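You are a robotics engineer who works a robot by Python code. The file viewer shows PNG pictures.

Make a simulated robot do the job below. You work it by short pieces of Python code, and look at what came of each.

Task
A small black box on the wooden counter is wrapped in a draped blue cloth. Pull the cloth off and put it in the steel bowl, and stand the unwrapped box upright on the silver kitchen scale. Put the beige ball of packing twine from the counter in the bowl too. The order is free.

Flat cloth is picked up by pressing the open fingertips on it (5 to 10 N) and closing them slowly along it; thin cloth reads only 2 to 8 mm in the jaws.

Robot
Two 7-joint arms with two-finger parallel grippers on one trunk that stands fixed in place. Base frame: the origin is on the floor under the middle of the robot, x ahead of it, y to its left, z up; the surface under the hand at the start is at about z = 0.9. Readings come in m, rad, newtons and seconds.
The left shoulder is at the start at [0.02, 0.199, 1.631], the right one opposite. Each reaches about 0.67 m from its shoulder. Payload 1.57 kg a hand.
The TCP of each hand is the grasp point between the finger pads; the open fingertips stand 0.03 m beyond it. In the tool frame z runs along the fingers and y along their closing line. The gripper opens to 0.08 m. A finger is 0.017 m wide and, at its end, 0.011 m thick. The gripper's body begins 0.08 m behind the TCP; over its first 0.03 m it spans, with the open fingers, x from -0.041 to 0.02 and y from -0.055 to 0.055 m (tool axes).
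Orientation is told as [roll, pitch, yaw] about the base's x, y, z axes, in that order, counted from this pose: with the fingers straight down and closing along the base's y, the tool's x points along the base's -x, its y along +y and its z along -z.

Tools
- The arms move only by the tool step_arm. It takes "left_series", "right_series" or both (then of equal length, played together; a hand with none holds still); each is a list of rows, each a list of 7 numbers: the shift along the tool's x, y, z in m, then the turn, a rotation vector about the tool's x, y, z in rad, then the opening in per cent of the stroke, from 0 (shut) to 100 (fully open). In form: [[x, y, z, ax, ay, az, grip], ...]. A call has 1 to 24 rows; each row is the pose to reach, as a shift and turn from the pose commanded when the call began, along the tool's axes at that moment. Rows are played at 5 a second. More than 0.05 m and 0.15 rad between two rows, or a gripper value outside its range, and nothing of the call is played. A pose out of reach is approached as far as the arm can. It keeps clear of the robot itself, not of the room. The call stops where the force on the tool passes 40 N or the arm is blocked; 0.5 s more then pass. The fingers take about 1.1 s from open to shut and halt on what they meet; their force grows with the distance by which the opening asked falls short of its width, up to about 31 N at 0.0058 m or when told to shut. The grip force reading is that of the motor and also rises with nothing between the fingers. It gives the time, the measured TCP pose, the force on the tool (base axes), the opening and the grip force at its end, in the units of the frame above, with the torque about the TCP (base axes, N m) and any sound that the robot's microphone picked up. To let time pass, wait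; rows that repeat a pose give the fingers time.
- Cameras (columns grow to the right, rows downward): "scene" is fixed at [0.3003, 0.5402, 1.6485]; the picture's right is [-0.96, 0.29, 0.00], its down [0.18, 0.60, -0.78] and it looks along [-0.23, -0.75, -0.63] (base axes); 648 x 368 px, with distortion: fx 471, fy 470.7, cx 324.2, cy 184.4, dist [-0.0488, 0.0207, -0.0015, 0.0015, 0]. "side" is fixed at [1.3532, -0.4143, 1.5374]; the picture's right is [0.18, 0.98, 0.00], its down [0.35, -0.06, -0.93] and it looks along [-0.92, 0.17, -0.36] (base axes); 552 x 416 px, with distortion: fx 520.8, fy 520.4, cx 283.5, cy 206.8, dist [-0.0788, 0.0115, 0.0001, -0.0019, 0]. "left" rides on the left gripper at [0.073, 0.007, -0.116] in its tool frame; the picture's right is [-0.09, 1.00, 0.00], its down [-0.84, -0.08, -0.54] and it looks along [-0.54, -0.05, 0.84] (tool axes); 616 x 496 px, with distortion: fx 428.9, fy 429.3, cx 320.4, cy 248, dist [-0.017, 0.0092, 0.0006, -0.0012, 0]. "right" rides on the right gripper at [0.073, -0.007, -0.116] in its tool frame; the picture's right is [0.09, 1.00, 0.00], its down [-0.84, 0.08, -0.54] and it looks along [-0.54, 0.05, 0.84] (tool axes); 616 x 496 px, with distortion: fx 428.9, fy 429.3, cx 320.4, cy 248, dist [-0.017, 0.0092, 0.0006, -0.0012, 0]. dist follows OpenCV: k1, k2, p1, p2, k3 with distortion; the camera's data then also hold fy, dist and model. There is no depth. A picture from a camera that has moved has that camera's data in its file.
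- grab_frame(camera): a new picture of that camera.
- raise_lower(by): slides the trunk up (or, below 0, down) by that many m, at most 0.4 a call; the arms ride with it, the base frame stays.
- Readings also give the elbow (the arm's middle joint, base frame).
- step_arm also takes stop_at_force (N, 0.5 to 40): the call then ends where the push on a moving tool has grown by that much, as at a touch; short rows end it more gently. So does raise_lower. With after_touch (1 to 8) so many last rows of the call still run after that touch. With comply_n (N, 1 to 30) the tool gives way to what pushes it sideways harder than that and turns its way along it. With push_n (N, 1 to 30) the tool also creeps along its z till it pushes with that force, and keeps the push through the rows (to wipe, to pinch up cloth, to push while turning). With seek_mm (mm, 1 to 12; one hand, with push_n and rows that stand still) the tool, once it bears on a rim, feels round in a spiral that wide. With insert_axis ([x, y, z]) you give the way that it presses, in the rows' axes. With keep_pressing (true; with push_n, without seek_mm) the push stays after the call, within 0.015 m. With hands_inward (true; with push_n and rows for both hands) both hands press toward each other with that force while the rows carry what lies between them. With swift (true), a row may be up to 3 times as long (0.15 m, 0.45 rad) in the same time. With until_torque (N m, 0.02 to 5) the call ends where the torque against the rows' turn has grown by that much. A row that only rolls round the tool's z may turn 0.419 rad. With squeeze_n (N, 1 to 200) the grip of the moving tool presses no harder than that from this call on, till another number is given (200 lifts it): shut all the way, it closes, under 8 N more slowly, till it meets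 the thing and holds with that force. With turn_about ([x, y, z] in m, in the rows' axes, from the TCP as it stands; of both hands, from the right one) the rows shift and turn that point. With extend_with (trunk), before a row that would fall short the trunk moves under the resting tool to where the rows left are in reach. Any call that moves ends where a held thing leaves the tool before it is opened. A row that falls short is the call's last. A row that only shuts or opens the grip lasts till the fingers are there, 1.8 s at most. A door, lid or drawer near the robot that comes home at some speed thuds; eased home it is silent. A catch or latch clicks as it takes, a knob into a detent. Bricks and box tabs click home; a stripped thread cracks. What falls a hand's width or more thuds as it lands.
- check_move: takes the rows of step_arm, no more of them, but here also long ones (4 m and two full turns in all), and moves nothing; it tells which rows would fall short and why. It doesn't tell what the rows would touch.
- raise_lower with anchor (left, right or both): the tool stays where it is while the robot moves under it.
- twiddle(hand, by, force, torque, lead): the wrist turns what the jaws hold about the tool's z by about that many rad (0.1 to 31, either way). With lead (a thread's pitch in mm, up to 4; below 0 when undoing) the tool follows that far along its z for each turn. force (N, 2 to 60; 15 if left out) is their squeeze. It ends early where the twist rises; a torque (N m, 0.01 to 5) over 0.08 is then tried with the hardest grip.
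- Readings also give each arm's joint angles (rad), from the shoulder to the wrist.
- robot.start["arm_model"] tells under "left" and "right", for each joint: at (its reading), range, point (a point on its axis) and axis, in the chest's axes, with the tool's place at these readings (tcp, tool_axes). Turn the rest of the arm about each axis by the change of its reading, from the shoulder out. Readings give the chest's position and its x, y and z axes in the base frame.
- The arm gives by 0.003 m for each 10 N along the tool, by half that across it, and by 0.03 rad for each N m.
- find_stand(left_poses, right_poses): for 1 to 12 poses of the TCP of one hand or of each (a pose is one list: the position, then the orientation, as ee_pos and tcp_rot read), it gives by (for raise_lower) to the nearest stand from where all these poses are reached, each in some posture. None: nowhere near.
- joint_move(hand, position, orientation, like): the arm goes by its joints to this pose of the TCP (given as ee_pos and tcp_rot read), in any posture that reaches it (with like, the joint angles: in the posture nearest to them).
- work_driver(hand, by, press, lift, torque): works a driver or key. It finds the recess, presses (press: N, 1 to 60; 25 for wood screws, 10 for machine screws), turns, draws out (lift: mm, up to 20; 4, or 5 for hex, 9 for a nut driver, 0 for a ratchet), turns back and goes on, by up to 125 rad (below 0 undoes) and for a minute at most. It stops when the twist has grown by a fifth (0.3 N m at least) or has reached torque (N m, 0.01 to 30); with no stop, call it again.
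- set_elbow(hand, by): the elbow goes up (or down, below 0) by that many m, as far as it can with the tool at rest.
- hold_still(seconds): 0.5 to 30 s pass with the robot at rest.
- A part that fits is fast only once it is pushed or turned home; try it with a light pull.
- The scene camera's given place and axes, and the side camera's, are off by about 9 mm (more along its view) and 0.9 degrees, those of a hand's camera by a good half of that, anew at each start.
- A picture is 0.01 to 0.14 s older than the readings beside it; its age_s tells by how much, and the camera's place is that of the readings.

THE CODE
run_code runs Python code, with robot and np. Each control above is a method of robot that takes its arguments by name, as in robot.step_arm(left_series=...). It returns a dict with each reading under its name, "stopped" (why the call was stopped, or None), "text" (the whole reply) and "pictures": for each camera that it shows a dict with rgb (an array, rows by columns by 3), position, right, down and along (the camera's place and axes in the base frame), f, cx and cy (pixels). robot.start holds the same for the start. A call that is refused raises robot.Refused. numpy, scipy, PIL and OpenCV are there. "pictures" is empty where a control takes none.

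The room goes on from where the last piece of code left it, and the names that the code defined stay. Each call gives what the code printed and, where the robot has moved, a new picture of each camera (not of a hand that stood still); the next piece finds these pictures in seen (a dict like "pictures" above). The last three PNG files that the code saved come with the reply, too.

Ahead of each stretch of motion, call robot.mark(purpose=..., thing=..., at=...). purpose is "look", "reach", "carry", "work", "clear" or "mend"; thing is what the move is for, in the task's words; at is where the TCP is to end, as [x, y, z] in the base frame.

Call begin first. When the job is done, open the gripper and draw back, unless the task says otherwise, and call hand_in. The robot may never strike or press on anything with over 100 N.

Request:
begin()

```text
The code runs in /workdir/runs/start0.
t: 0.0
left_ee_pos: [0.2376, -0.0393, 1.3468]
left_tcp_rot: [0.0, 0.0, 0.0]
left_contact_force: [0.0, 0.1, 0.7]
left_torque: [0.01, 0.02, 0.02]
left_grip_width: 0.0798
left_grasp_force: 0.0
left_joint angles: [0.831, -0.038, -1.192, 1.772, 0.845, -2.011, 1.492]
left_elbow: [0.2015, 0.1666, 1.4786]
right_ee_pos: [0.1895, -0.292, 1.2584]
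right_tcp_rot: [0.001, -0.001, 0.001]
right_contact_force: [-0.2, -0.2, -0.2]
right_torque: [-0.02, 0.0, -0.02]
right_grip_width: 0.0801
right_grasp_force: 0.1
right_joint angles: [-0.339, 1.1, -0.202, 2.218, 0.869, -1.436, 0.661]
right_elbow: [0.0081, -0.4088, 1.5114]
trunk travel left (down, up): [-1.006, 0.234]
chest position: [-0.0007, -0.0003, 1.6308]
chest axes: [[1.0, 0.0, 0.0], [0.0, 1.0, 0.0], [0.0, 0.0, 1.0]]
at 0 s; pictures: scene, right, left, side
```

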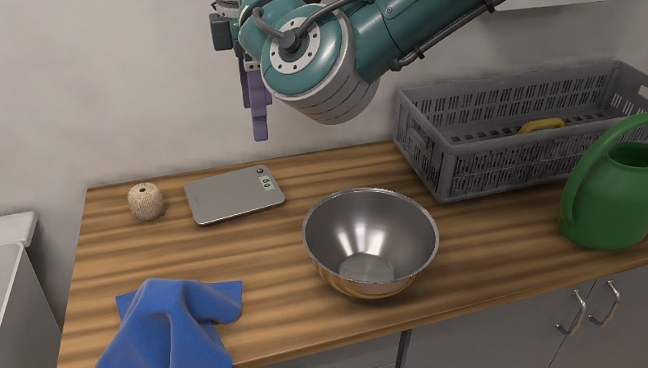

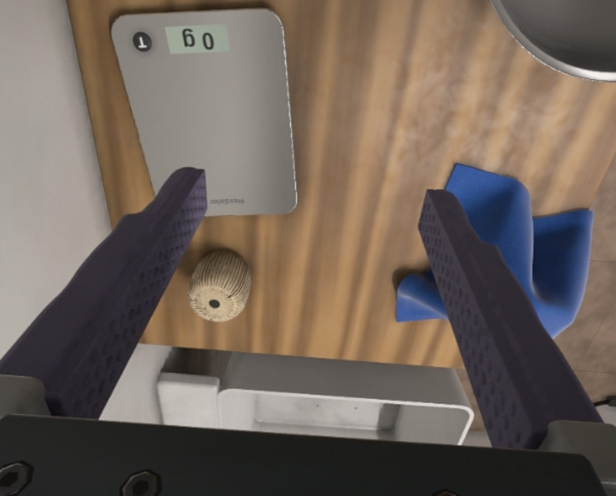

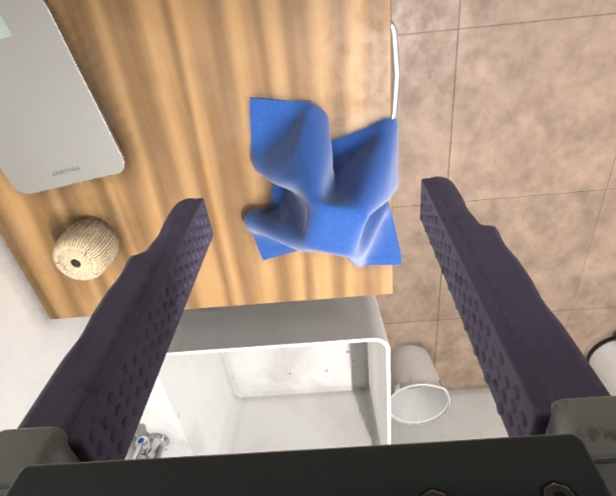

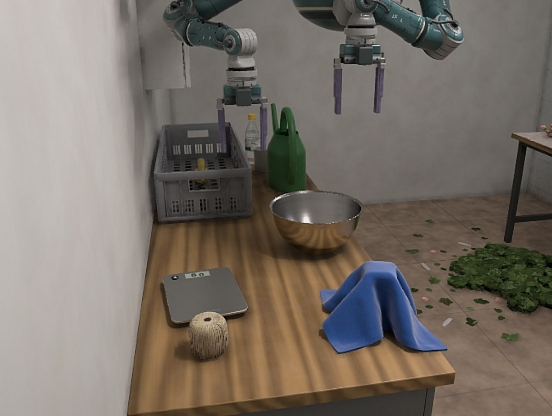

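```python
import cv2, numpy as np
from PIL import Image
S=robot.start
print(S.keys())
P=S['pictures']
for k,v in P.items():
    print(k,{a:(b if a!='rgb' else b.shape) for a,b in v.items()})
print(S['arm_model'])
for k in P:
    Image.fromarray(P[k]['rgb']).save(f'start_{k}_raw.png')
for k in ['scene','side','left']:
    im=Image.fromarray(P[k]['rgb']); im.resize((im.width*2,im.height*2),Image.LANCZOS).save(f'start_{k}.png')
```

```text
dict_keys(['stopped', 'text', 't', 'left_ee_pos', 'left_tcp_rot', 'left_contact_force', 'left_torque', 'left_grip_width', 'left_grasp_force', 'left_joint angles', 'left_elbow', 'right_ee_pos', 'right_tcp_rot', 'right_contact_force', 'right_torque', 'right_grip_width', 'right_grasp_force', 'right_joint angles', 'right_elbow', 'trunk travel left (down, up)', 'chest position', 'chest axes', 'pictures', 'arm_model'])
scene {'position': array([0.3003, 0.5402, 1.6485]), 'right': array([-0.9568,  0.2906,  0.    ]), 'down': array([ 0.1819,  0.5989, -0.7799]), 'along': array([-0.2266, -0.7462, -0.6259]), 'f': 471.0, 'cx': 324.2, 'cy': 184.4, 'fy': 470.7, 'dist': array([-0.0488,  0.0207, -0.0015,  0.0015,  0.    ]), 'model': 'radial', 'age_s': 0.026, 'rgb': (368, 648, 3)}
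right {'position': array([ 0.1159, -0.3001,  1.3752]), 'right': array([-9.320e-02,  9.957e-01, -4.000e-04]), 'down': array([0.8374, 0.0787, 0.5409]), 'along': array([ 0.5385,  0.0501, -0.8411]), 'f': 428.9, 'cx': 320.4, 'cy': 248.0, 'fy': 429.3, 'dist': array([-0.017 ,  0.0092,  0.0006, -0.0012,  0.    ]), 'model': 'radial', 'age_s': 0.053, 'rgb': (496, 616, 3)}
left {'position': array([ 0.1644, -0.034 ,  1.4621]), 'right': array([ 9.150e-02,  9.958e-01, -7.000e-04]), 'down': array([ 0.8367, -0.0765,  0.5422]), 'along': array([ 0.5399, -0.0502, -0.8402]), 'f': 428.9, 'cx': 320.4, 'cy': 248.0, 'fy': 429.3, 'dist': array([-0.017 ,  0.0092,  0.0006, -0.0012,  0.    ]), 'model': 'radial', 'age_s': 0.024, 'rgb': (496, 616, 3)}
side {'position': array([ 1.3532, -0.4143,  1.5374]), 'right': array([0.1794, 0.9838, 0.    ]), 'down': array([ 0.3527, -0.0643, -0.9335]), 'along': array([-0.9184,  0.1675, -0.3585]), 'f': 520.8, 'cx': 283.5, 'cy': 206.8, 'fy': 520.4, 'dist': array([-0.0788,  0.0115,  0.0001, -0.0019,  0.    ]), 'model': 'radial', 'age_s': 0.028, 'rgb': (416, 552, 3)}
{'left': {'at': [0.8313, -0.0391, -1.19223, 1.77099, 0.84509, -2.01027, 1.49191], 'range': [[-1.15192, 2.96706], [-0.40143, 2.56563], [-2.56563, 2.56563], [0.03491, 2.51327], [-2.86234, 2.86234], [-2.00713, 2.00713], [-3.00197, 3.00197]], 'point': [[0.02, 0.1378, 0.0], [0.02, 0.1989, 0.0], [0.073, 0.1961, -0.0483], [0.2024, 0.1653, -0.1533], [0.2275, 0.0957, -0.139], [0.2382, -0.0398, -0.0751], [0.2382, -0.0398, -0.1301]], 'axis': [[0.0, -1.0, 0.0], [0.6739, 0.0, 0.7388], [-0.7383, 0.039, 0.6734], [-0.6368, -0.3693, -0.6768], [-0.0711, 0.9022, -0.4255], [-0.9969, -0.0784, 0.0003], [0.0003, 0.0001, 1.0]], 'slides': [False, False, False, False, False, False, False], 'tcp': [0.2382, -0.0398, -0.2851], 'tool_axes':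 [[-1.0, 0.0004, 0.0003], [0.0004, 1.0, -0.0001], [-0.0003, -0.0001, -1.0]]}, 'right': {'at': [-0.33772, 1.10008, -0.20159, 2.21796, 0.86987, -1.43553, 0.66113], 'range': [[-1.15192, 2.96706], [-0.40143, 2.56563], [-2.56563, 2.56563], [0.03491, 2.51327], [-2.86234, 2.86234], [-2.00713, 2.00713], [-3.00197, 3.00197]], 'point': [[0.02, -0.1378, 0.0], [0.02, -0.1989, 0.0], [0.0092, -0.2629, -0.0307], [0.0067, -0.4098, -0.1153], [0.0724, -0.3839, -0.1416], [0.1897, -0.2923, -0.1619], [0.1897, -0.2923, -0.2169]], 'axis': [[0.0, -1.0, 0.0], [-0.9435, 0.0, 0.3313], [-0.1503, -0.8913, -0.4278], [0.4783, -0.4443, 0.7575], [0.7809, 0.6098, -0.1353], [0.6156, -0.7881, 0.0006], [-0.0001, -0.0008, -1.0]], 'slides': [False, False, False, False, False, False, False], 'tcp': [0.1897, -0.2925, -0.3719], 'tool_axes': [[-1.0, -0.002, 0.0001], [-0.002, 1.0, -0.0008], [-0.0001, -0.0008, -1.0]]}}
at 0 s; pictures: start_scene.png, start_side.png, start_left.png
```

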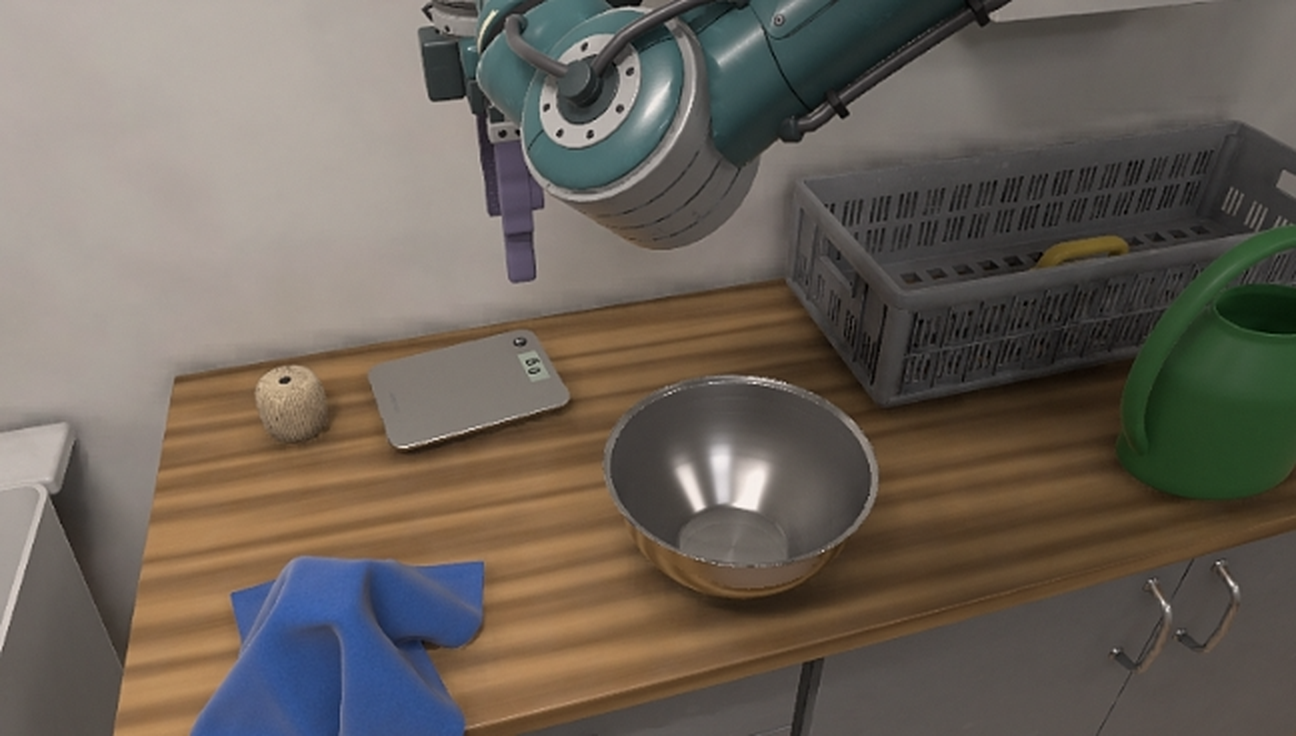

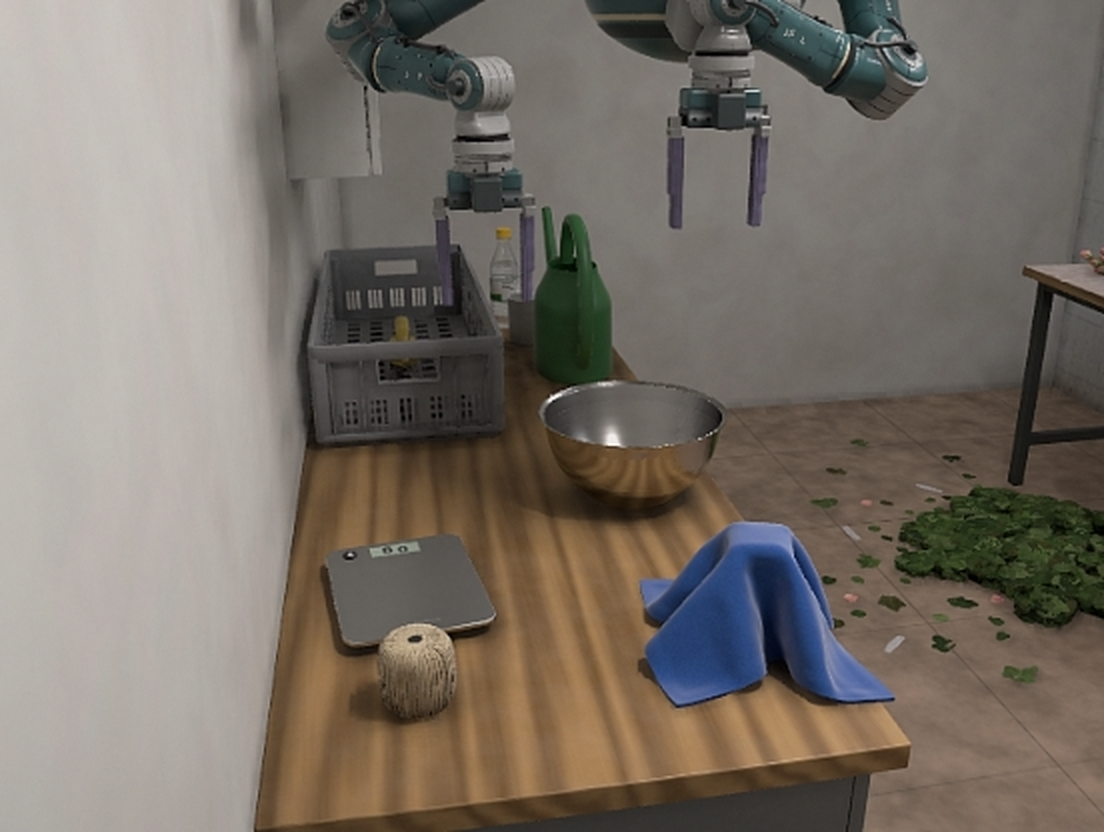

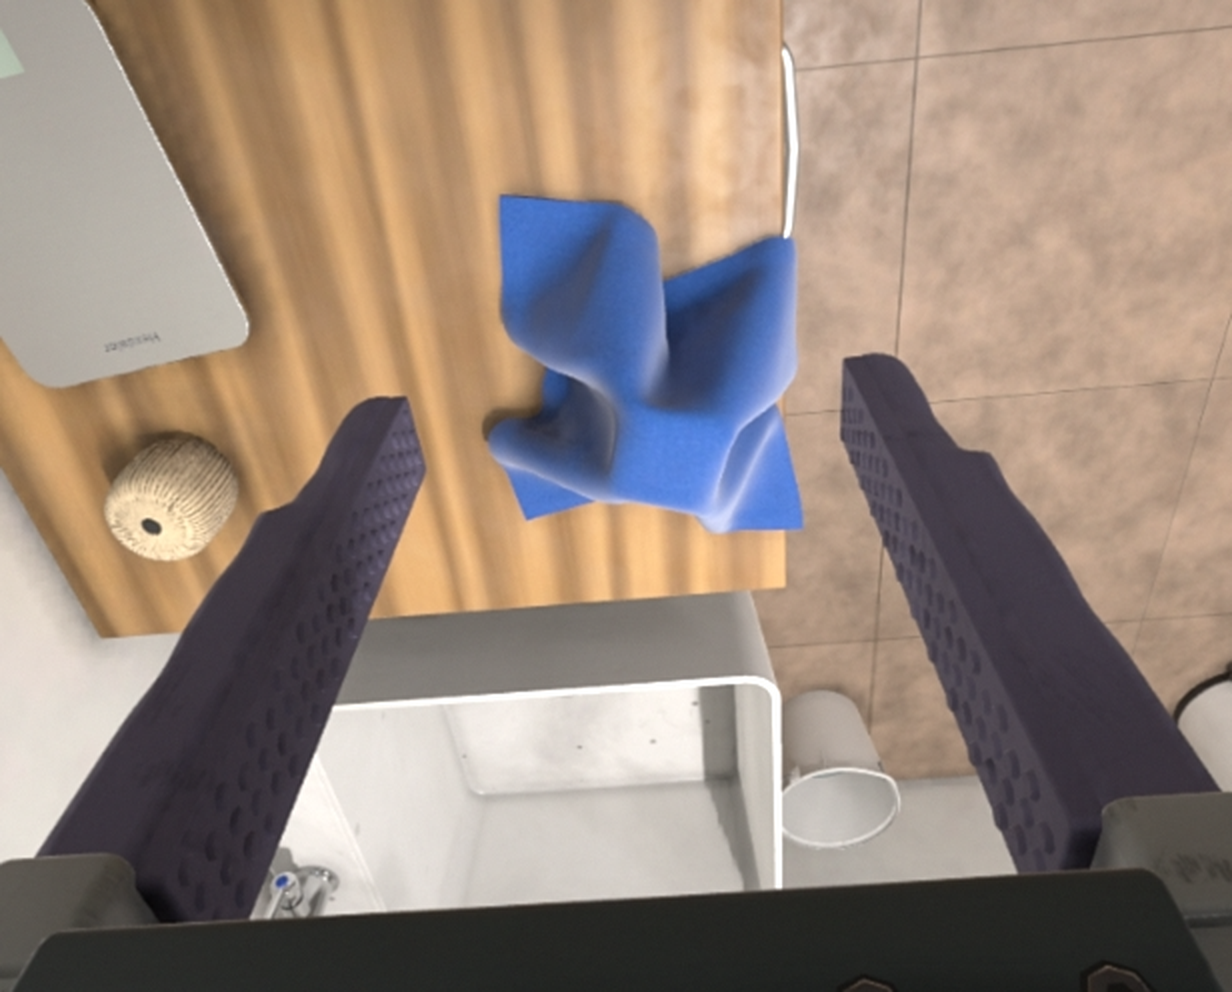

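```python
def K(c): return np.array([[c['f'],0,c['cx']],[0,c.get('fy',c['f']),c['cy']],[0,0,1.]])
def ray(c,u,v):
    p=cv2.undistortPoints(np.array([[[u,v]]],float),K(c),np.array(c['dist']))[0,0]
    d=np.array(c['right'])*p[0]+np.array(c['down'])*p[1]+np.array(c['along'])
    return np.array(c['position']),d/np.linalg.norm(d)
def onz(c,u,v,z):
    o,d=ray(c,u,v); return o+d*(z-o[2])/d[2]
def proj(c,X):
    X=np.atleast_2d(np.array(X,float))
    R=np.array([c['right'],c['down'],c['along']]); q=(X-np.array(c['position']))@R.T
    uv,_=cv2.projectPoints(q,np.zeros(3),np.zeros(3),K(c),np.array(c['dist']))
    return uv[:,0]
def tri(obs):
    A=np.zeros((3,3));b=np.zeros(3);rs=[]
    for c,u,v in obs:
        o,d=ray(c,u,v);M=np.eye(3)-np.outer(d,d);A+=M;b+=M@o;rs.append((o,M))
    X=np.linalg.solve(A,b)
    return X.round(4),[round(float(np.linalg.norm(M@(X-o))),4) for o,M in rs]
def crop(c,box,s,name,grid=True):
    im=Image.fromarray(c['rgb'] if isinstance(c,dict) else c).crop(box); im=im.resize((im.width*s,im.height*s),Image.BICUBIC)
    a=np.array(im).copy()
    if grid:
        step=10 if s>=5 else 20
        for x in range((box[0]//step+1)*step,box[2],step):
            X=int((x-box[0]+.5)*s); cv2.line(a,(X,0),(X,8),(255,255,0),1)
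            if x%(2*step)==0: cv2.putText(a,str(x),(X-12,20),0,0.4,(255,255,0),1)
        for y in range((box[1]//step+1)*step,box[3],step):
            Y=int((y-box[1]+.5)*s); cv2.line(a,(0,Y),(8,Y),(255,255,0),1)
            if y%(2*step)==0: cv2.putText(a,str(y),(10,Y+4),0,0.4,(255,255,0),1)
    Image.fromarray(a).save(name)
sc,sd,L,R=P['scene'],P['side'],P['left'],P['right']
print('twine hole',tri([(sc,142.3,189.7),(sd,207.3,318.7),(L,75.3,263),(R,214,303.5)]))
print('twine hole LR',tri([(L,75.3,263),(R,214,303.5)]))
print('counter corner wall',tri([(sc,87,188),(L,51,318)]))
print('counter corner front',tri([(sd,454.5,372),(L,392.5,293)]))
print('cloth corner A',tri([(sc,241.5,281),(sd,320,290),(L,250,97.5),(R,455,164)]))
print('cloth corner B',tri([(sc,115.5,296.5),(sd,338,353),(L,263,259.5),(R,396,321)]))
print('cloth corner C',tri([(sd,447,349),(L,401,263.5)]))
crop(L,(220,80,420,290),5,'a.png');crop(sd,(300,240,470,380),6,'b.png');crop(sc,(80,260,260,368),6,'c.png')
```

```text
twine hole (array([ 0.4688, -0.4013,  0.9639]), [0.0147, 0.0045, 0.0102, 0.0039])
twine hole LR (array([ 0.4643, -0.3977,  0.9793]), [0.0036, 0.0036])
counter corner wall (array([ 0.6279, -0.5523,  0.8842]), [0.0113, 0.0113])
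counter corner front (array([0.63  , 0.0465, 0.8959]), [0.0015, 0.0015])
cloth corner A (array([ 0.2863, -0.1261,  0.8931]), [0.0157, 0.006, 0.012, 0.0053])
cloth corner B (array([ 0.5349, -0.1515,  0.897 ]), [0.0127, 0.004, 0.01, 0.0051])
cloth corner C (array([0.5671, 0.0603, 0.9012]), [0.0026, 0.0026])
at 0 s; pictures: a.png, b.png, c.png
```

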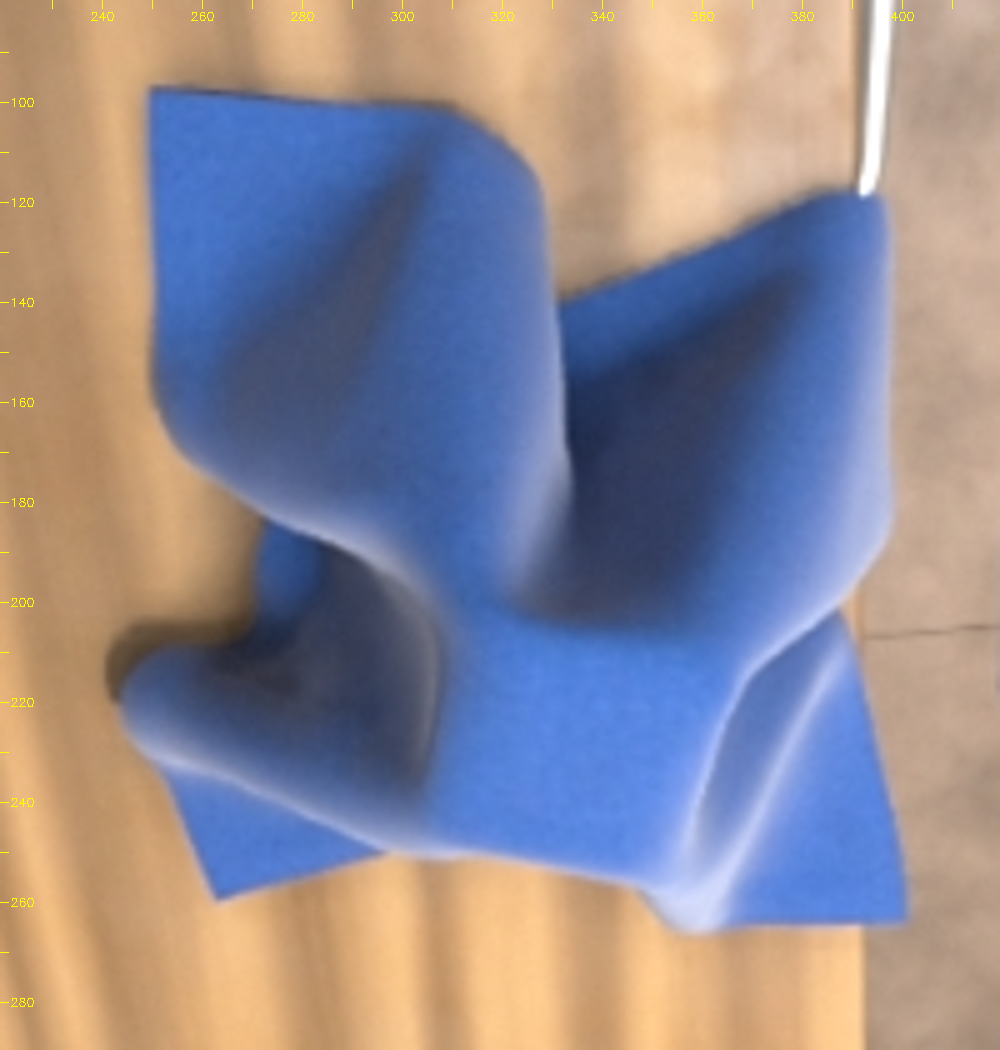

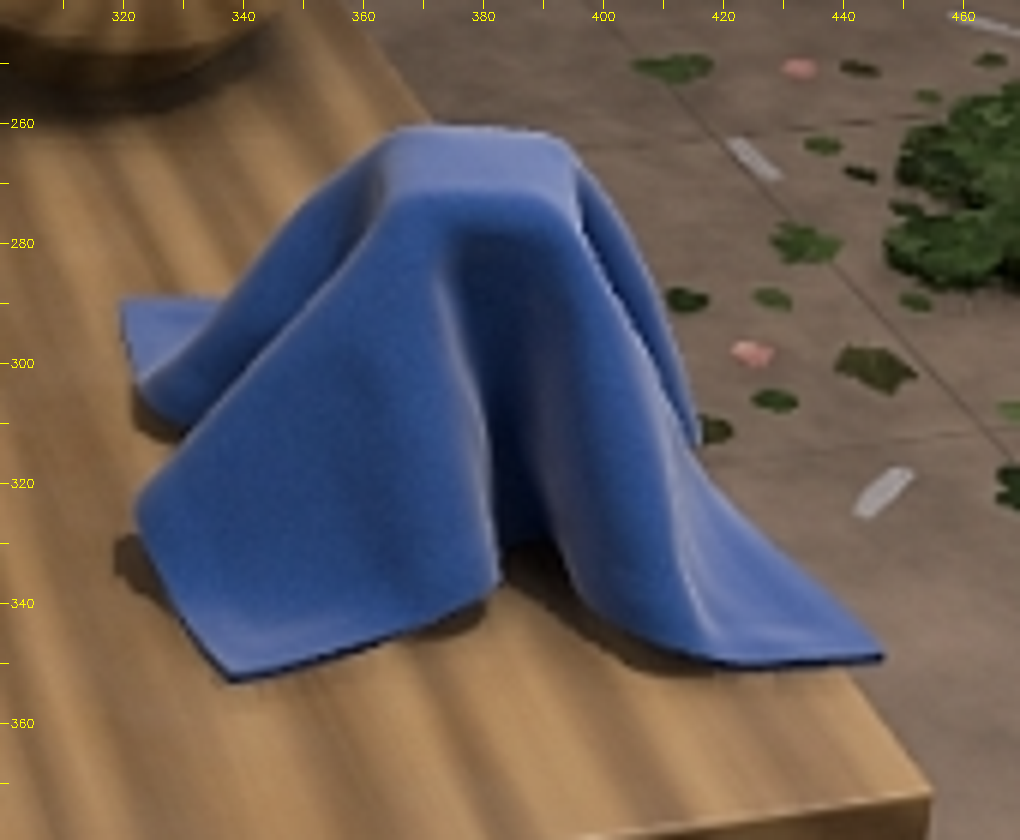

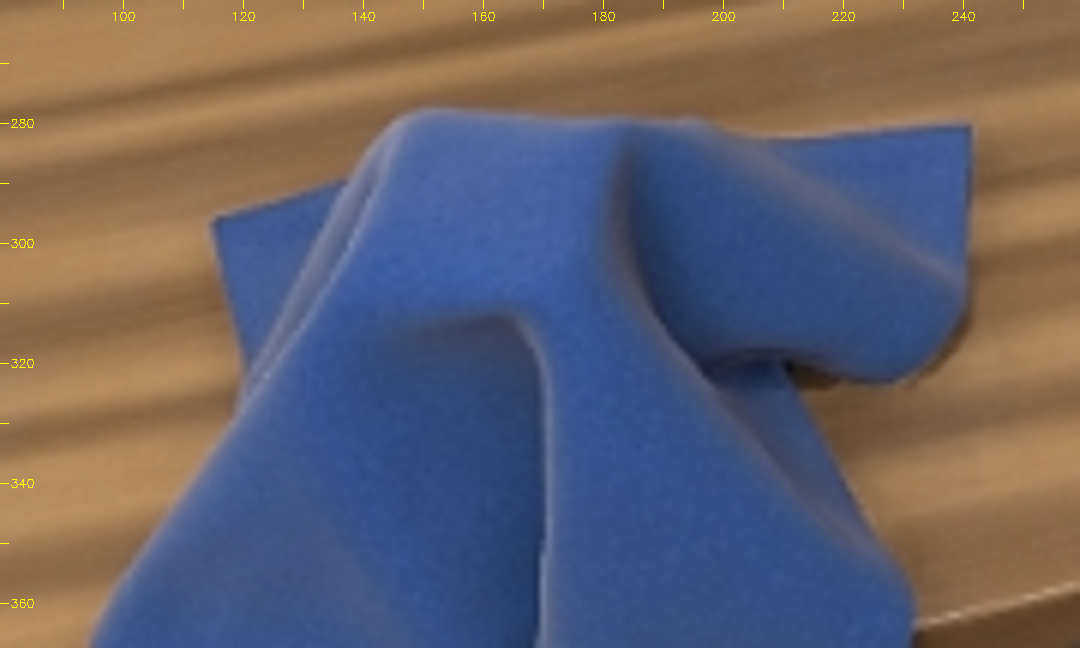

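```python
crop(R,(90,0,330,340),4,'a.png');crop(sd,(150,250,270,370),8,'b.png');crop(sc,(110,150,300,240),6,'c.png')
```

```text
at 0 s; pictures: a.png, b.png, c.png
```

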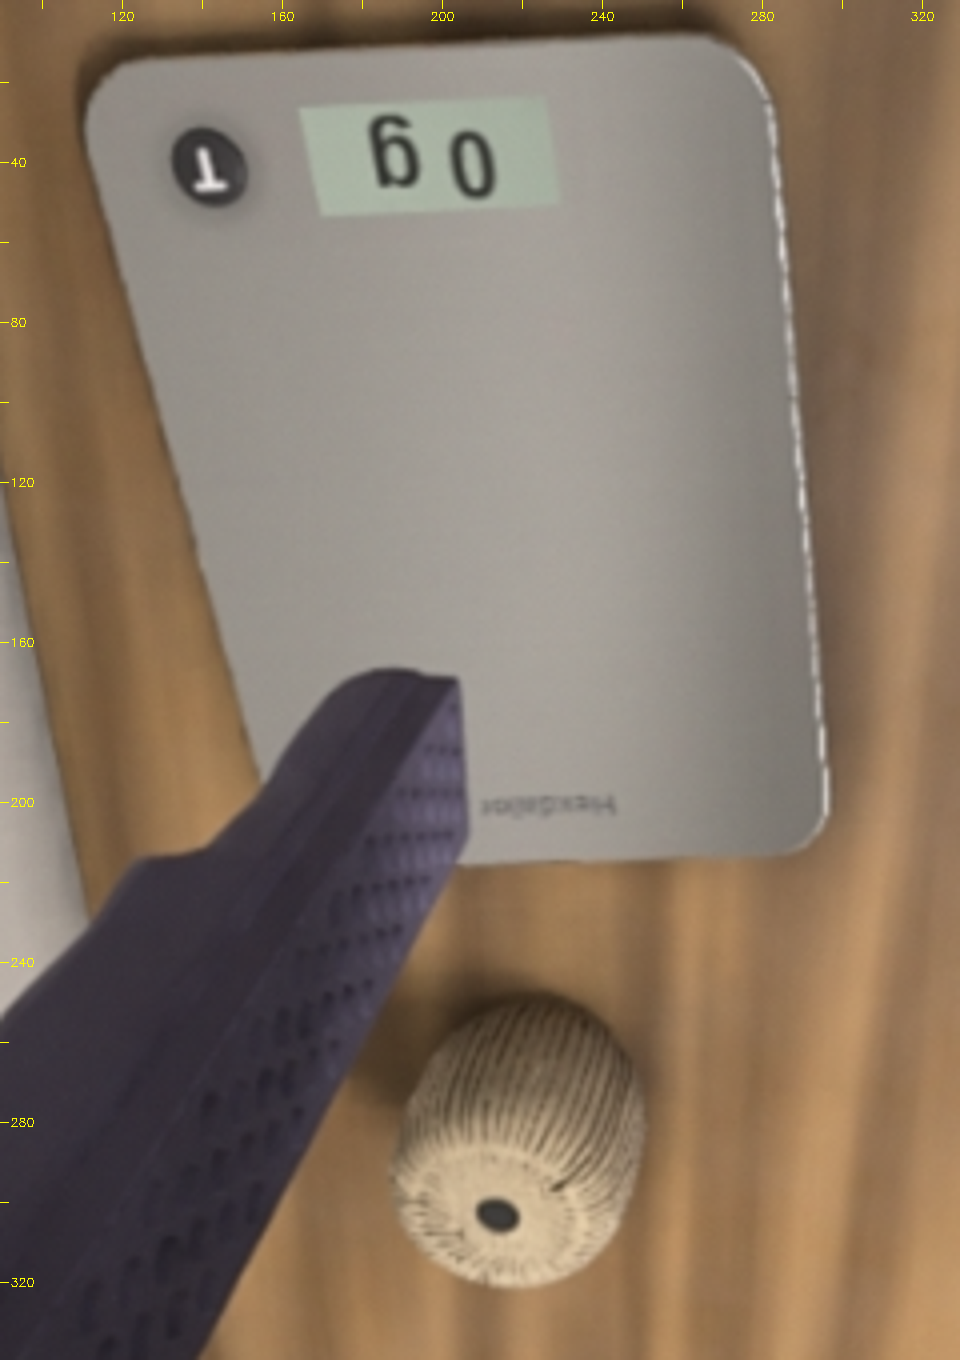

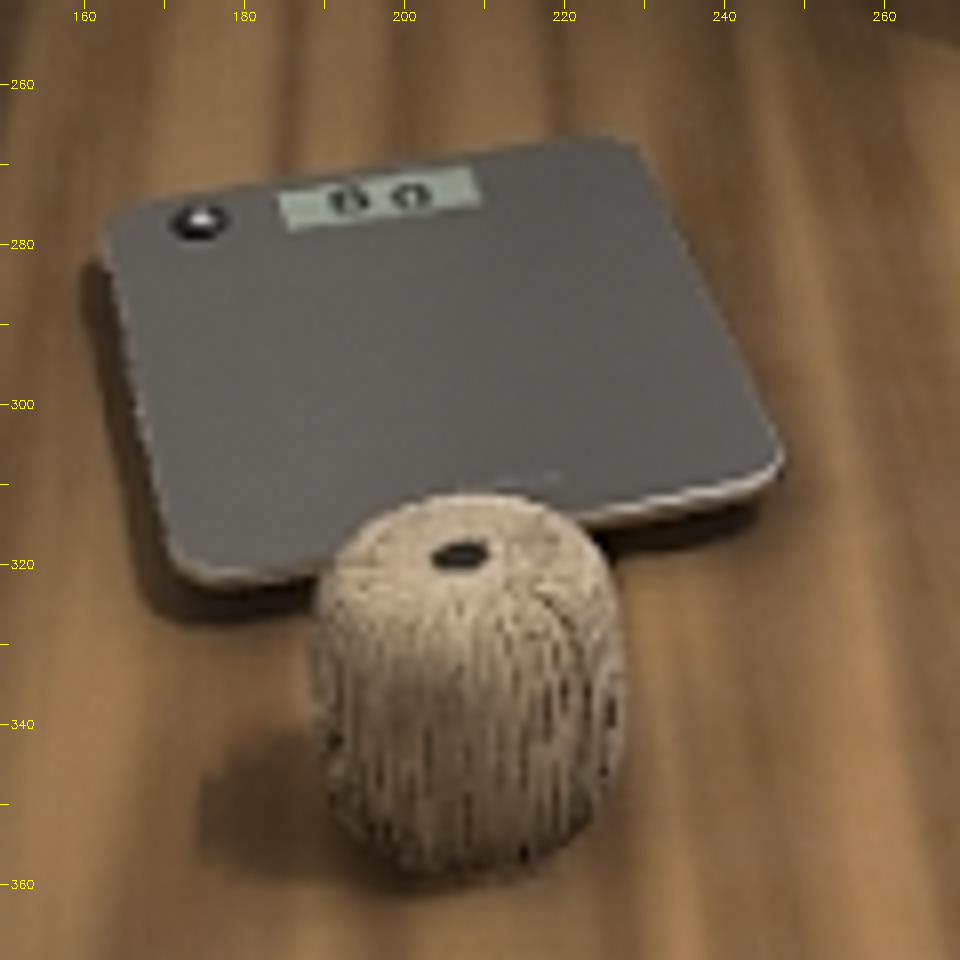

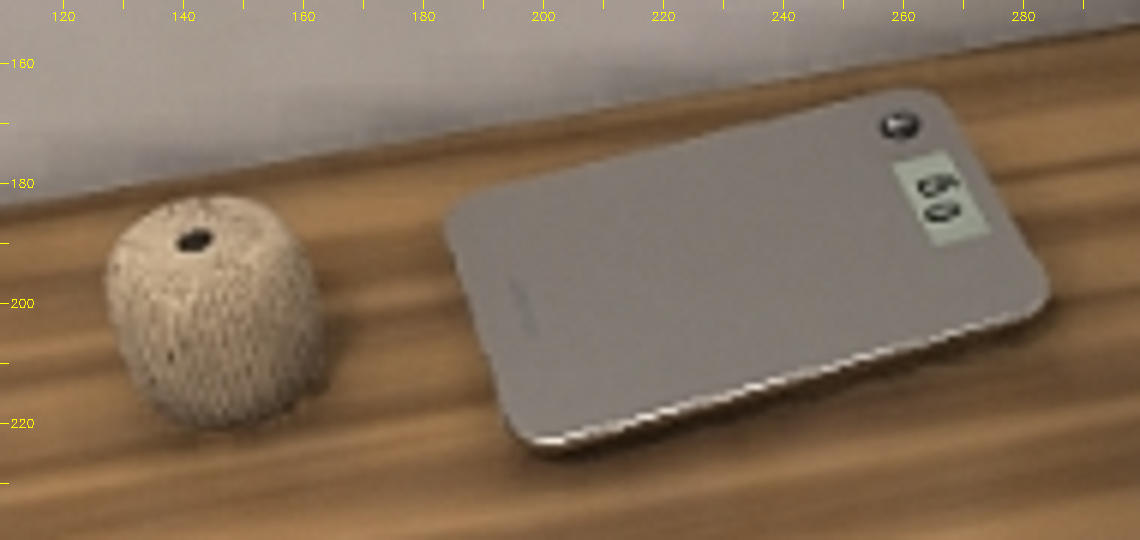

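```python
crop(R,(380,0,616,380),3,'a.png');crop(sd,(200,30,400,270),5,'b.png');crop(sc,(230,60,460,320),4,'c.png')
```

```text
at 0 s; pictures: a.png, b.png, c.png
```

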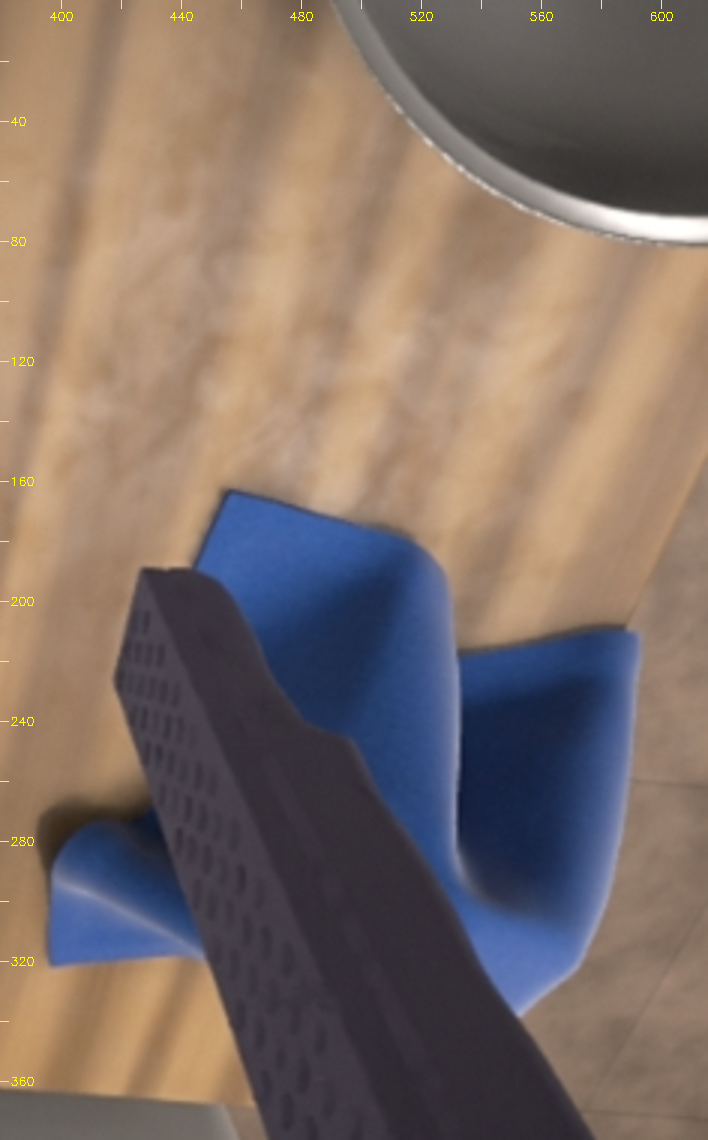

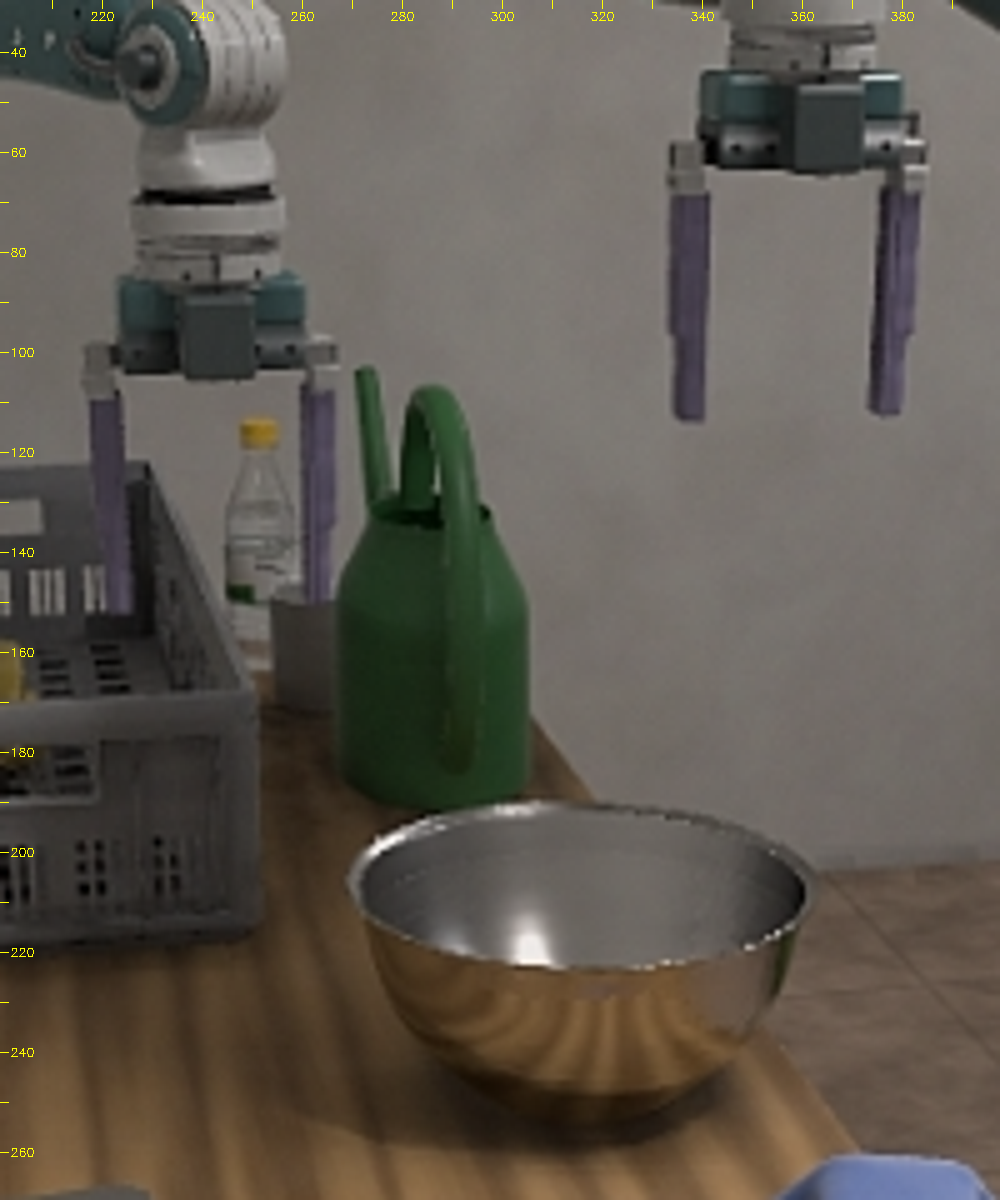

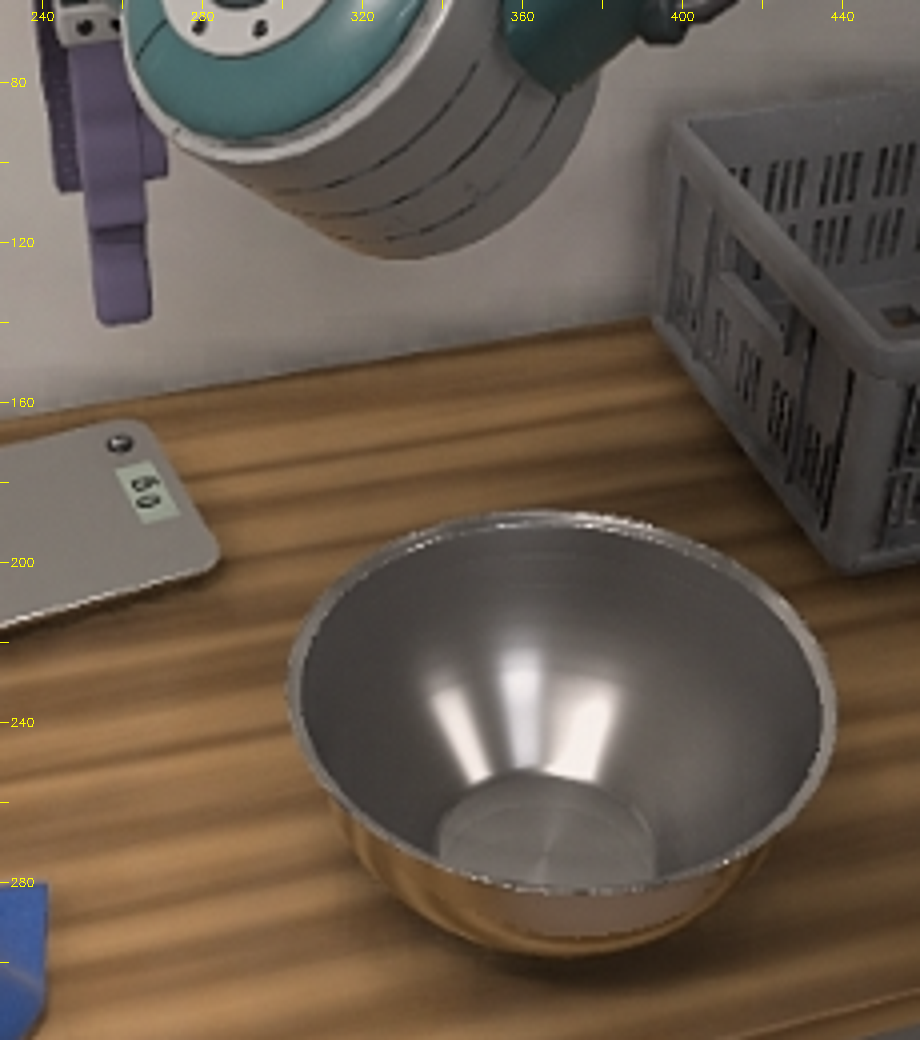

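```python
from scipy.spatial.transform import Rotation as Rot
from scipy.optimize import least_squares
R0=np.diag([-1.,1,-1])
def Rtool(rpy): return Rot.from_euler('xyz',rpy).as_matrix()@R0
def rpy_of(Rm): return Rot.from_matrix(Rm@R0.T).as_euler('xyz')
def corr(c,p):
    Rm=np.array([c['right'],c['down'],c['along']]).T
    R2=Rm@Rot.from_rotvec(p[3:]).as_matrix()
    d=dict(c); d['position']=np.array(c['position'])+Rm@p[:3]; d['right'],d['down'],d['along']=R2.T
    return d
def tp(S,h,v): return np.array(S[h+'_ee_pos'])+Rtool(S[h+'_tcp_rot'])@np.array(v)
pts={
 'hole':[('scene',sc,142,189.5),('side',sd,206.9,318.8),('left',L,75.2,263),('right',R,213.9,303.4)],
 'cw':[('scene',sc,87,188),('left',L,50.5,318)],
 'cf':[('side',sd,454.5,371.5),('left',L,392.5,293)],
 'A':[('scene',sc,241.4,280.2),('side',sd,319.4,289.2),('left',L,249.5,97),('right',R,455.8,162.8)],
 'B':[('scene',sc,114.7,296),('side',sd,338,353),('left',L,262.8,259.8),('right',R,396,322)],
 'C':[('side',sd,447,349),('left',L,401.3,264.3)],
 'T':[('scene',sc,259.3,170),('side',sd,174.4,277),('right',R,141.7,41.5)],
 'd1':[('scene',sc,267,174.4),('side',sd,183.8,273.4),('right',R,164,26.3)],
 'd2':[('scene',sc,274.6,188.8),('side',sd,208,270.2),('right',R,226.3,23.3)],
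 'd3':[('scene',sc,265.3,190.8),('side',sd,209.8,275.2),('right',R,229.7,50.6),('left',L,11.5,34.5)],
 'd4':[('scene',sc,258,176.5),('side',sd,185.5,278.5),('right',R,169.7,53.6)],
 'logo':[('scene',sc,196.5,200.5),('right',R,226.7,200.8),('left',L,66,171)],
}
known=[('side',sd,337.5,113,tp(S,'left',[0,-.0455,.03])),('side',sd,376.6,111.7,tp(S,'left',[0,.0455,.03])),
       ('side',sd,223.2,151.3,tp(S,'right',[0,-.0455,.03])),('side',sd,263.3,149.2,tp(S,'right',[0,.0455,.03])),
       ('scene',sc,260.5,140,tp(S,'left',[0,.050,.03])),
       ('right',R,204.2,169,tp(S,'right',[.0085,-.04,.03])),('right',R,426.6,189,tp(S,'right',[.0085,.04,.03])),
       ('left',L,203,198,tp(S,'left',[.0085,-.04,.03])),('left',L,421.5,179.5,tp(S,'left',[.0085,.04,.03]))]
for n,c,u,v,X in known: print(n,(u,v),proj(c,X).round(1))
names=['scene','side','left','right']
flat=['cw','cf']; flat2=['A','B']
def BA():
    keys=list(pts)
    X0=np.concatenate([tri([o[1:] for o in pts[k]])[0] for k in keys])
    def res(x):
        cp={n:x[6*i:6*i+6] for i,n in enumerate(names)}; zc=x[24]; X=x[25:].reshape(-1,3); r=[]
        for n in names:
            s=1 if n in('scene','side') else .55
            r+=list(cp[n][:3]/(np.array([.005,.005,.008])*s))+list(cp[n][3:]/(.009*s))
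        for k,Xk in zip(keys,X):
            for n,c,u,v in pts[k]: r+=list((proj(corr(c,cp[n]),Xk)[0]-[u,v])/.7)
            if k in flat: r.append((Xk[2]-zc)/.001)
            if k in flat2: r.append((Xk[2]-zc-.002)/.002)
        for n,c,u,v,Xk in known: r+=list((proj(corr(c,cp[n]),Xk)[0]-[u,v])/(1 if n=='side' else 2 if n=='scene' else 3))
        r.append((zc-.9)/.01)
        return np.array(r)
    s=least_squares(res,np.concatenate([np.zeros(24),[.9],X0]),loss='soft_l1')
    cp={n:s.x[6*i:6*i+6] for i,n in enumerate(names)}
    print('cost',s.cost,'max',np.abs(s.fun).max(),'zc',s.x[24])
    for n in names: print(n,cp[n].round(4))
    XX=dict(zip(keys,s.x[25:].reshape(-1,3)))
    for k in keys: print(k,XX[k].round(4))
    return cp,XX
CP,XX=BA()
def C(n,c): return corr(c,CP[n])
```

```text
side (337.5, 113) [[339.  113.4]]
side (376.6, 111.7) [[377.6 112.3]]
side (223.2, 151.3) [[225.4 151.5]]
side (263.3, 149.2) [[264.7 149.6]]
scene (260.5, 140) [[252.7 131.2]]
right (204.2, 169) [[217.3 173.3]]
right (426.6, 189) [[431.8 191.9]]
left (203, 198) [[215.2 191. ]]
left (421.5, 179.5) [[432.2 172.7]]
cost 14.959005987512136 max 2.1730135652109066 zc 0.8986377469253568
scene [-0.0057 -0.0064  0.014   0.0088 -0.0098 -0.0064]
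side [ 0.0021  0.      0.0052 -0.0003  0.0017 -0.0025]
left [ 0.003  -0.0028 -0.0005 -0.003   0.0068  0.0074]
right [ 0.0043  0.0011  0.0017  0.0004 -0.0108 -0.0022]
hole [ 0.4716 -0.4001  0.9678]
cw [ 0.6253 -0.5418  0.8984]
cf [0.6285 0.0521 0.8983]
A [ 0.2883 -0.1274  0.9013]
B [ 0.5368 -0.1521  0.9028]
C [0.5671 0.0659 0.9031]
T [ 0.1891 -0.4698  0.9151]
d1 [ 0.1736 -0.4467  0.9146]
d2 [ 0.1658 -0.3868  0.9133]
d3 [ 0.1899 -0.3843  0.9132]
d4 [ 0.1979 -0.4437  0.914 ]
logo [ 0.3571 -0.3916  0.9135]
at 0 s; pictures: none, as the robot has not moved
```

```python
sc,sd,L,R=[C(n,P[n]) for n in ['scene','side','left','right']]
rim=[(sc,[(301,230),(438.5,238),(365,187),(375,283),(320,200),(420,205),(320,267),(420,270)]),
     (sd,[(269,206),(363.5,207),(312,189.5),(320,223.5)]),(R,[(490,0),(520,44),(560,72),(605,81)])]
def rr(x):
    r=[]
    for c,ps in rim:
        for u,v in ps: r.append(np.linalg.norm(onz(c,u,v,x[2])[:2]-x[:2])-x[3])
    return r
s=least_squares(rr,[0.05,-.1,1.0,.12]); print('bowl',s.x.round(4),np.round(s.fun,3)); BOWL=s.x
print('box top centre',tri([(sc,161,295),(sd,379,266),(L,335,230)]))
for nm,o in dict(nr=[(sc,181,281),(sd,365,261.5),(L,311,203)],nl=[(sc,175,311),(sd,392,262.5),(L,364,209)],fl=[(sc,138,312),(sd,395,272),(L,355,255)],fr=[(sc,147,279),(sd,364,271.5),(L,307,249)]).items(): print(nm,tri(o))
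print('scale corners',[onz(R,u,v,.9137).round(3) for u,v in [(107,15),(280,7),(298,212)]],[onz(sd,u,v,.9137).round(3) for u,v in [(161,276),(228,265),(249,308),(171,323)]])
print('twine w',np.linalg.norm(onz(sd,188.4,335,.935)-onz(sd,227.8,335,.935)),onz(sd,208,335,.935),np.linalg.norm(onz(sc,128,202,.935)-onz(sc,163,202,.935)))
print('fold tips',tri([(sd,322,324),(L,244,219),(R,397,291)]),tri([(sd,322,304),(L,252,164),(sc,197,280)]),tri([(sc,240,309),(L,318,106),(R,523,185)]),tri([(sc,231,358),(L,392,119),(R,590,210)]))
print('crate',tri([(sc,442,203),(sd,251,216)]),tri([(sc,451,149),(sd,251,168)]))
print('can top',tri([(sc,640,115),(sd,286,107)]))
```

```text
bowl [ 0.0378 -0.0769  1.0219  0.1305] [-0.    -0.001 -0.    -0.    -0.002 -0.001  0.002 -0.001  0.001 -0.001
  0.002  0.001  0.001 -0.    -0.    -0.001]
box top centre (array([ 0.4227, -0.0321,  1.0217]), [0.0051, 0.004, 0.0019])
nr (array([ 0.3885, -0.0551,  1.0179]), [0.0041, 0.003, 0.0042])
nl (array([0.4019, 0.0044, 1.0164]), [0.0044, 0.0032, 0.0025])
fl (array([ 0.4592, -0.0091,  1.0227]), [0.0076, 0.0058, 0.0031])
fr (array([ 0.4444, -0.0707,  1.0242]), [0.0045, 0.0052, 0.0009])
scale corners [array([ 0.169, -0.5  ,  0.914]), array([ 0.147, -0.336,  0.914]), array([ 0.364, -0.306,  0.914])] [array([ 0.176, -0.503,  0.914]), array([ 0.145, -0.335,  0.914]), array([ 0.359, -0.306,  0.914]), array([ 0.39 , -0.475,  0.914])]
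twine w 0.07743144574625592 [ 0.47762683 -0.40065842  0.935     ] 0.08319905163214103
fold tips (array([ 0.4585, -0.1654,  0.9208]), [0.0006, 0.0064, 0.0064]) (array([ 0.3733, -0.1406,  0.9136]), [0.0025, 0.0022, 0.0013]) (array([ 0.3032, -0.0447,  0.914 ]), [0.0017, 0.0029, 0.002]) (array([0.3311, 0.0499, 0.9085]), [0.0015, 0.0013, 0.0017])
crate (array([-0.2159, -0.231 ,  0.8999]), [0.001, 0.001]) (array([-0.2088, -0.2279,  1.0633]), [0.0006, 0.0006])
can top (array([-0.5036, -0.061 ,  1.1965]), [0.0021, 0.0021])
at 0 s; pictures: none, as the robot has not moved
```

```python
def Rdir(az,tilt,roll=0):
    # tool leaning so that the fingers point toward azimuth az by tilt (deg); roll about the tool's z
    return Rot.from_euler('z',az,degrees=True).as_matrix()@Rot.from_euler('y',-tilt,degrees=True).as_matrix()@R0@Rot.from_euler('z',roll,degrees=True).as_matrix()
def pose(p,Rm): return [float(a) for a in list(p)+list(rpy_of(Rm))]
print(Rdir(0,30)[:,2])
for t in (20,30,40,50):
    print('twine',t,robot.find_stand(right_poses=[pose([.465,-.397,.945],Rdir(-24,t))])['text'])
for t in (0,15,30):
    print('cloth',t,robot.find_stand(left_poses=[pose([.38,.02,.98],Rdir(-45,t))])['text'])
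for t in (0,15,30,45):
    print('box',t,robot.find_stand(right_poses=[pose([.423,-.032,.99],Rdir(-13,t)),pose([.28,-.40,1.005],Rdir(-40,t))])['text'])
def overlay(c,box,s,name,polys,col=(255,0,0)):
    im=Image.fromarray(c['rgb']).crop(box); a=np.array(im.resize((im.width*s,im.height*s),Image.BICUBIC)).copy()
    for uv in polys:
        q=((np.array(uv)-box[:2]+.5)*s).round().astype(np.int32)
        if len(q)==1: cv2.circle(a,tuple(int(t) for t in q[0]),3,col,1)
        else: cv2.polylines(a,[q],True,col,1)
    if name: Image.fromarray(a).save(name)
    return a
def twine_pts(x,y,r,h=.069,z0=.899,n=3.):
    out=[]
    for t in np.linspace(-np.pi/2,np.pi/2,25):
        rr_=r*abs(np.cos(t))**(2/n); z=z0+h/2+h/2*np.sign(t)*abs(np.sin(t))**(2/n)
        for a in np.linspace(0,2*np.pi,48,endpoint=False): out.append([x+rr_*np.cos(a),y+rr_*np.sin(a),z])
    return np.array(out)
def hull(c,X): return cv2.convexHull(proj(c,X).astype(np.float32))[:,0]
T=twine_pts(.4716,-.4001,.0365)
ims=[]
for c in (sc,sd,L,R):
    u,v=proj(c,[.4716,-.4001,.934])[0].astype(int)
    ims.append(overlay(c,(u-45,v-45,u+45,v+45),6,None,[hull(c,T)]))
Image.fromarray(np.vstack([np.hstack(ims[:2]),np.hstack(ims[2:])])).save('a.png')
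crop(sd,(260,0,480,130),5,'b.png')
```

```text
[ 0.5        0.        -0.8660254]
twine 20 by: -0.5
twine 30 by: -0.5
twine 40 by: -0.4
twine 50 by: -0.4
cloth 0 by: -0.4
cloth 15 by: -0.4
cloth 30 by: -0.3
box 0 by: -0.4
box 15 by: -0.4
box 30 by: -0.4
box 45 by: None
at 0 s; pictures: scene, side, a.png, b.png
```

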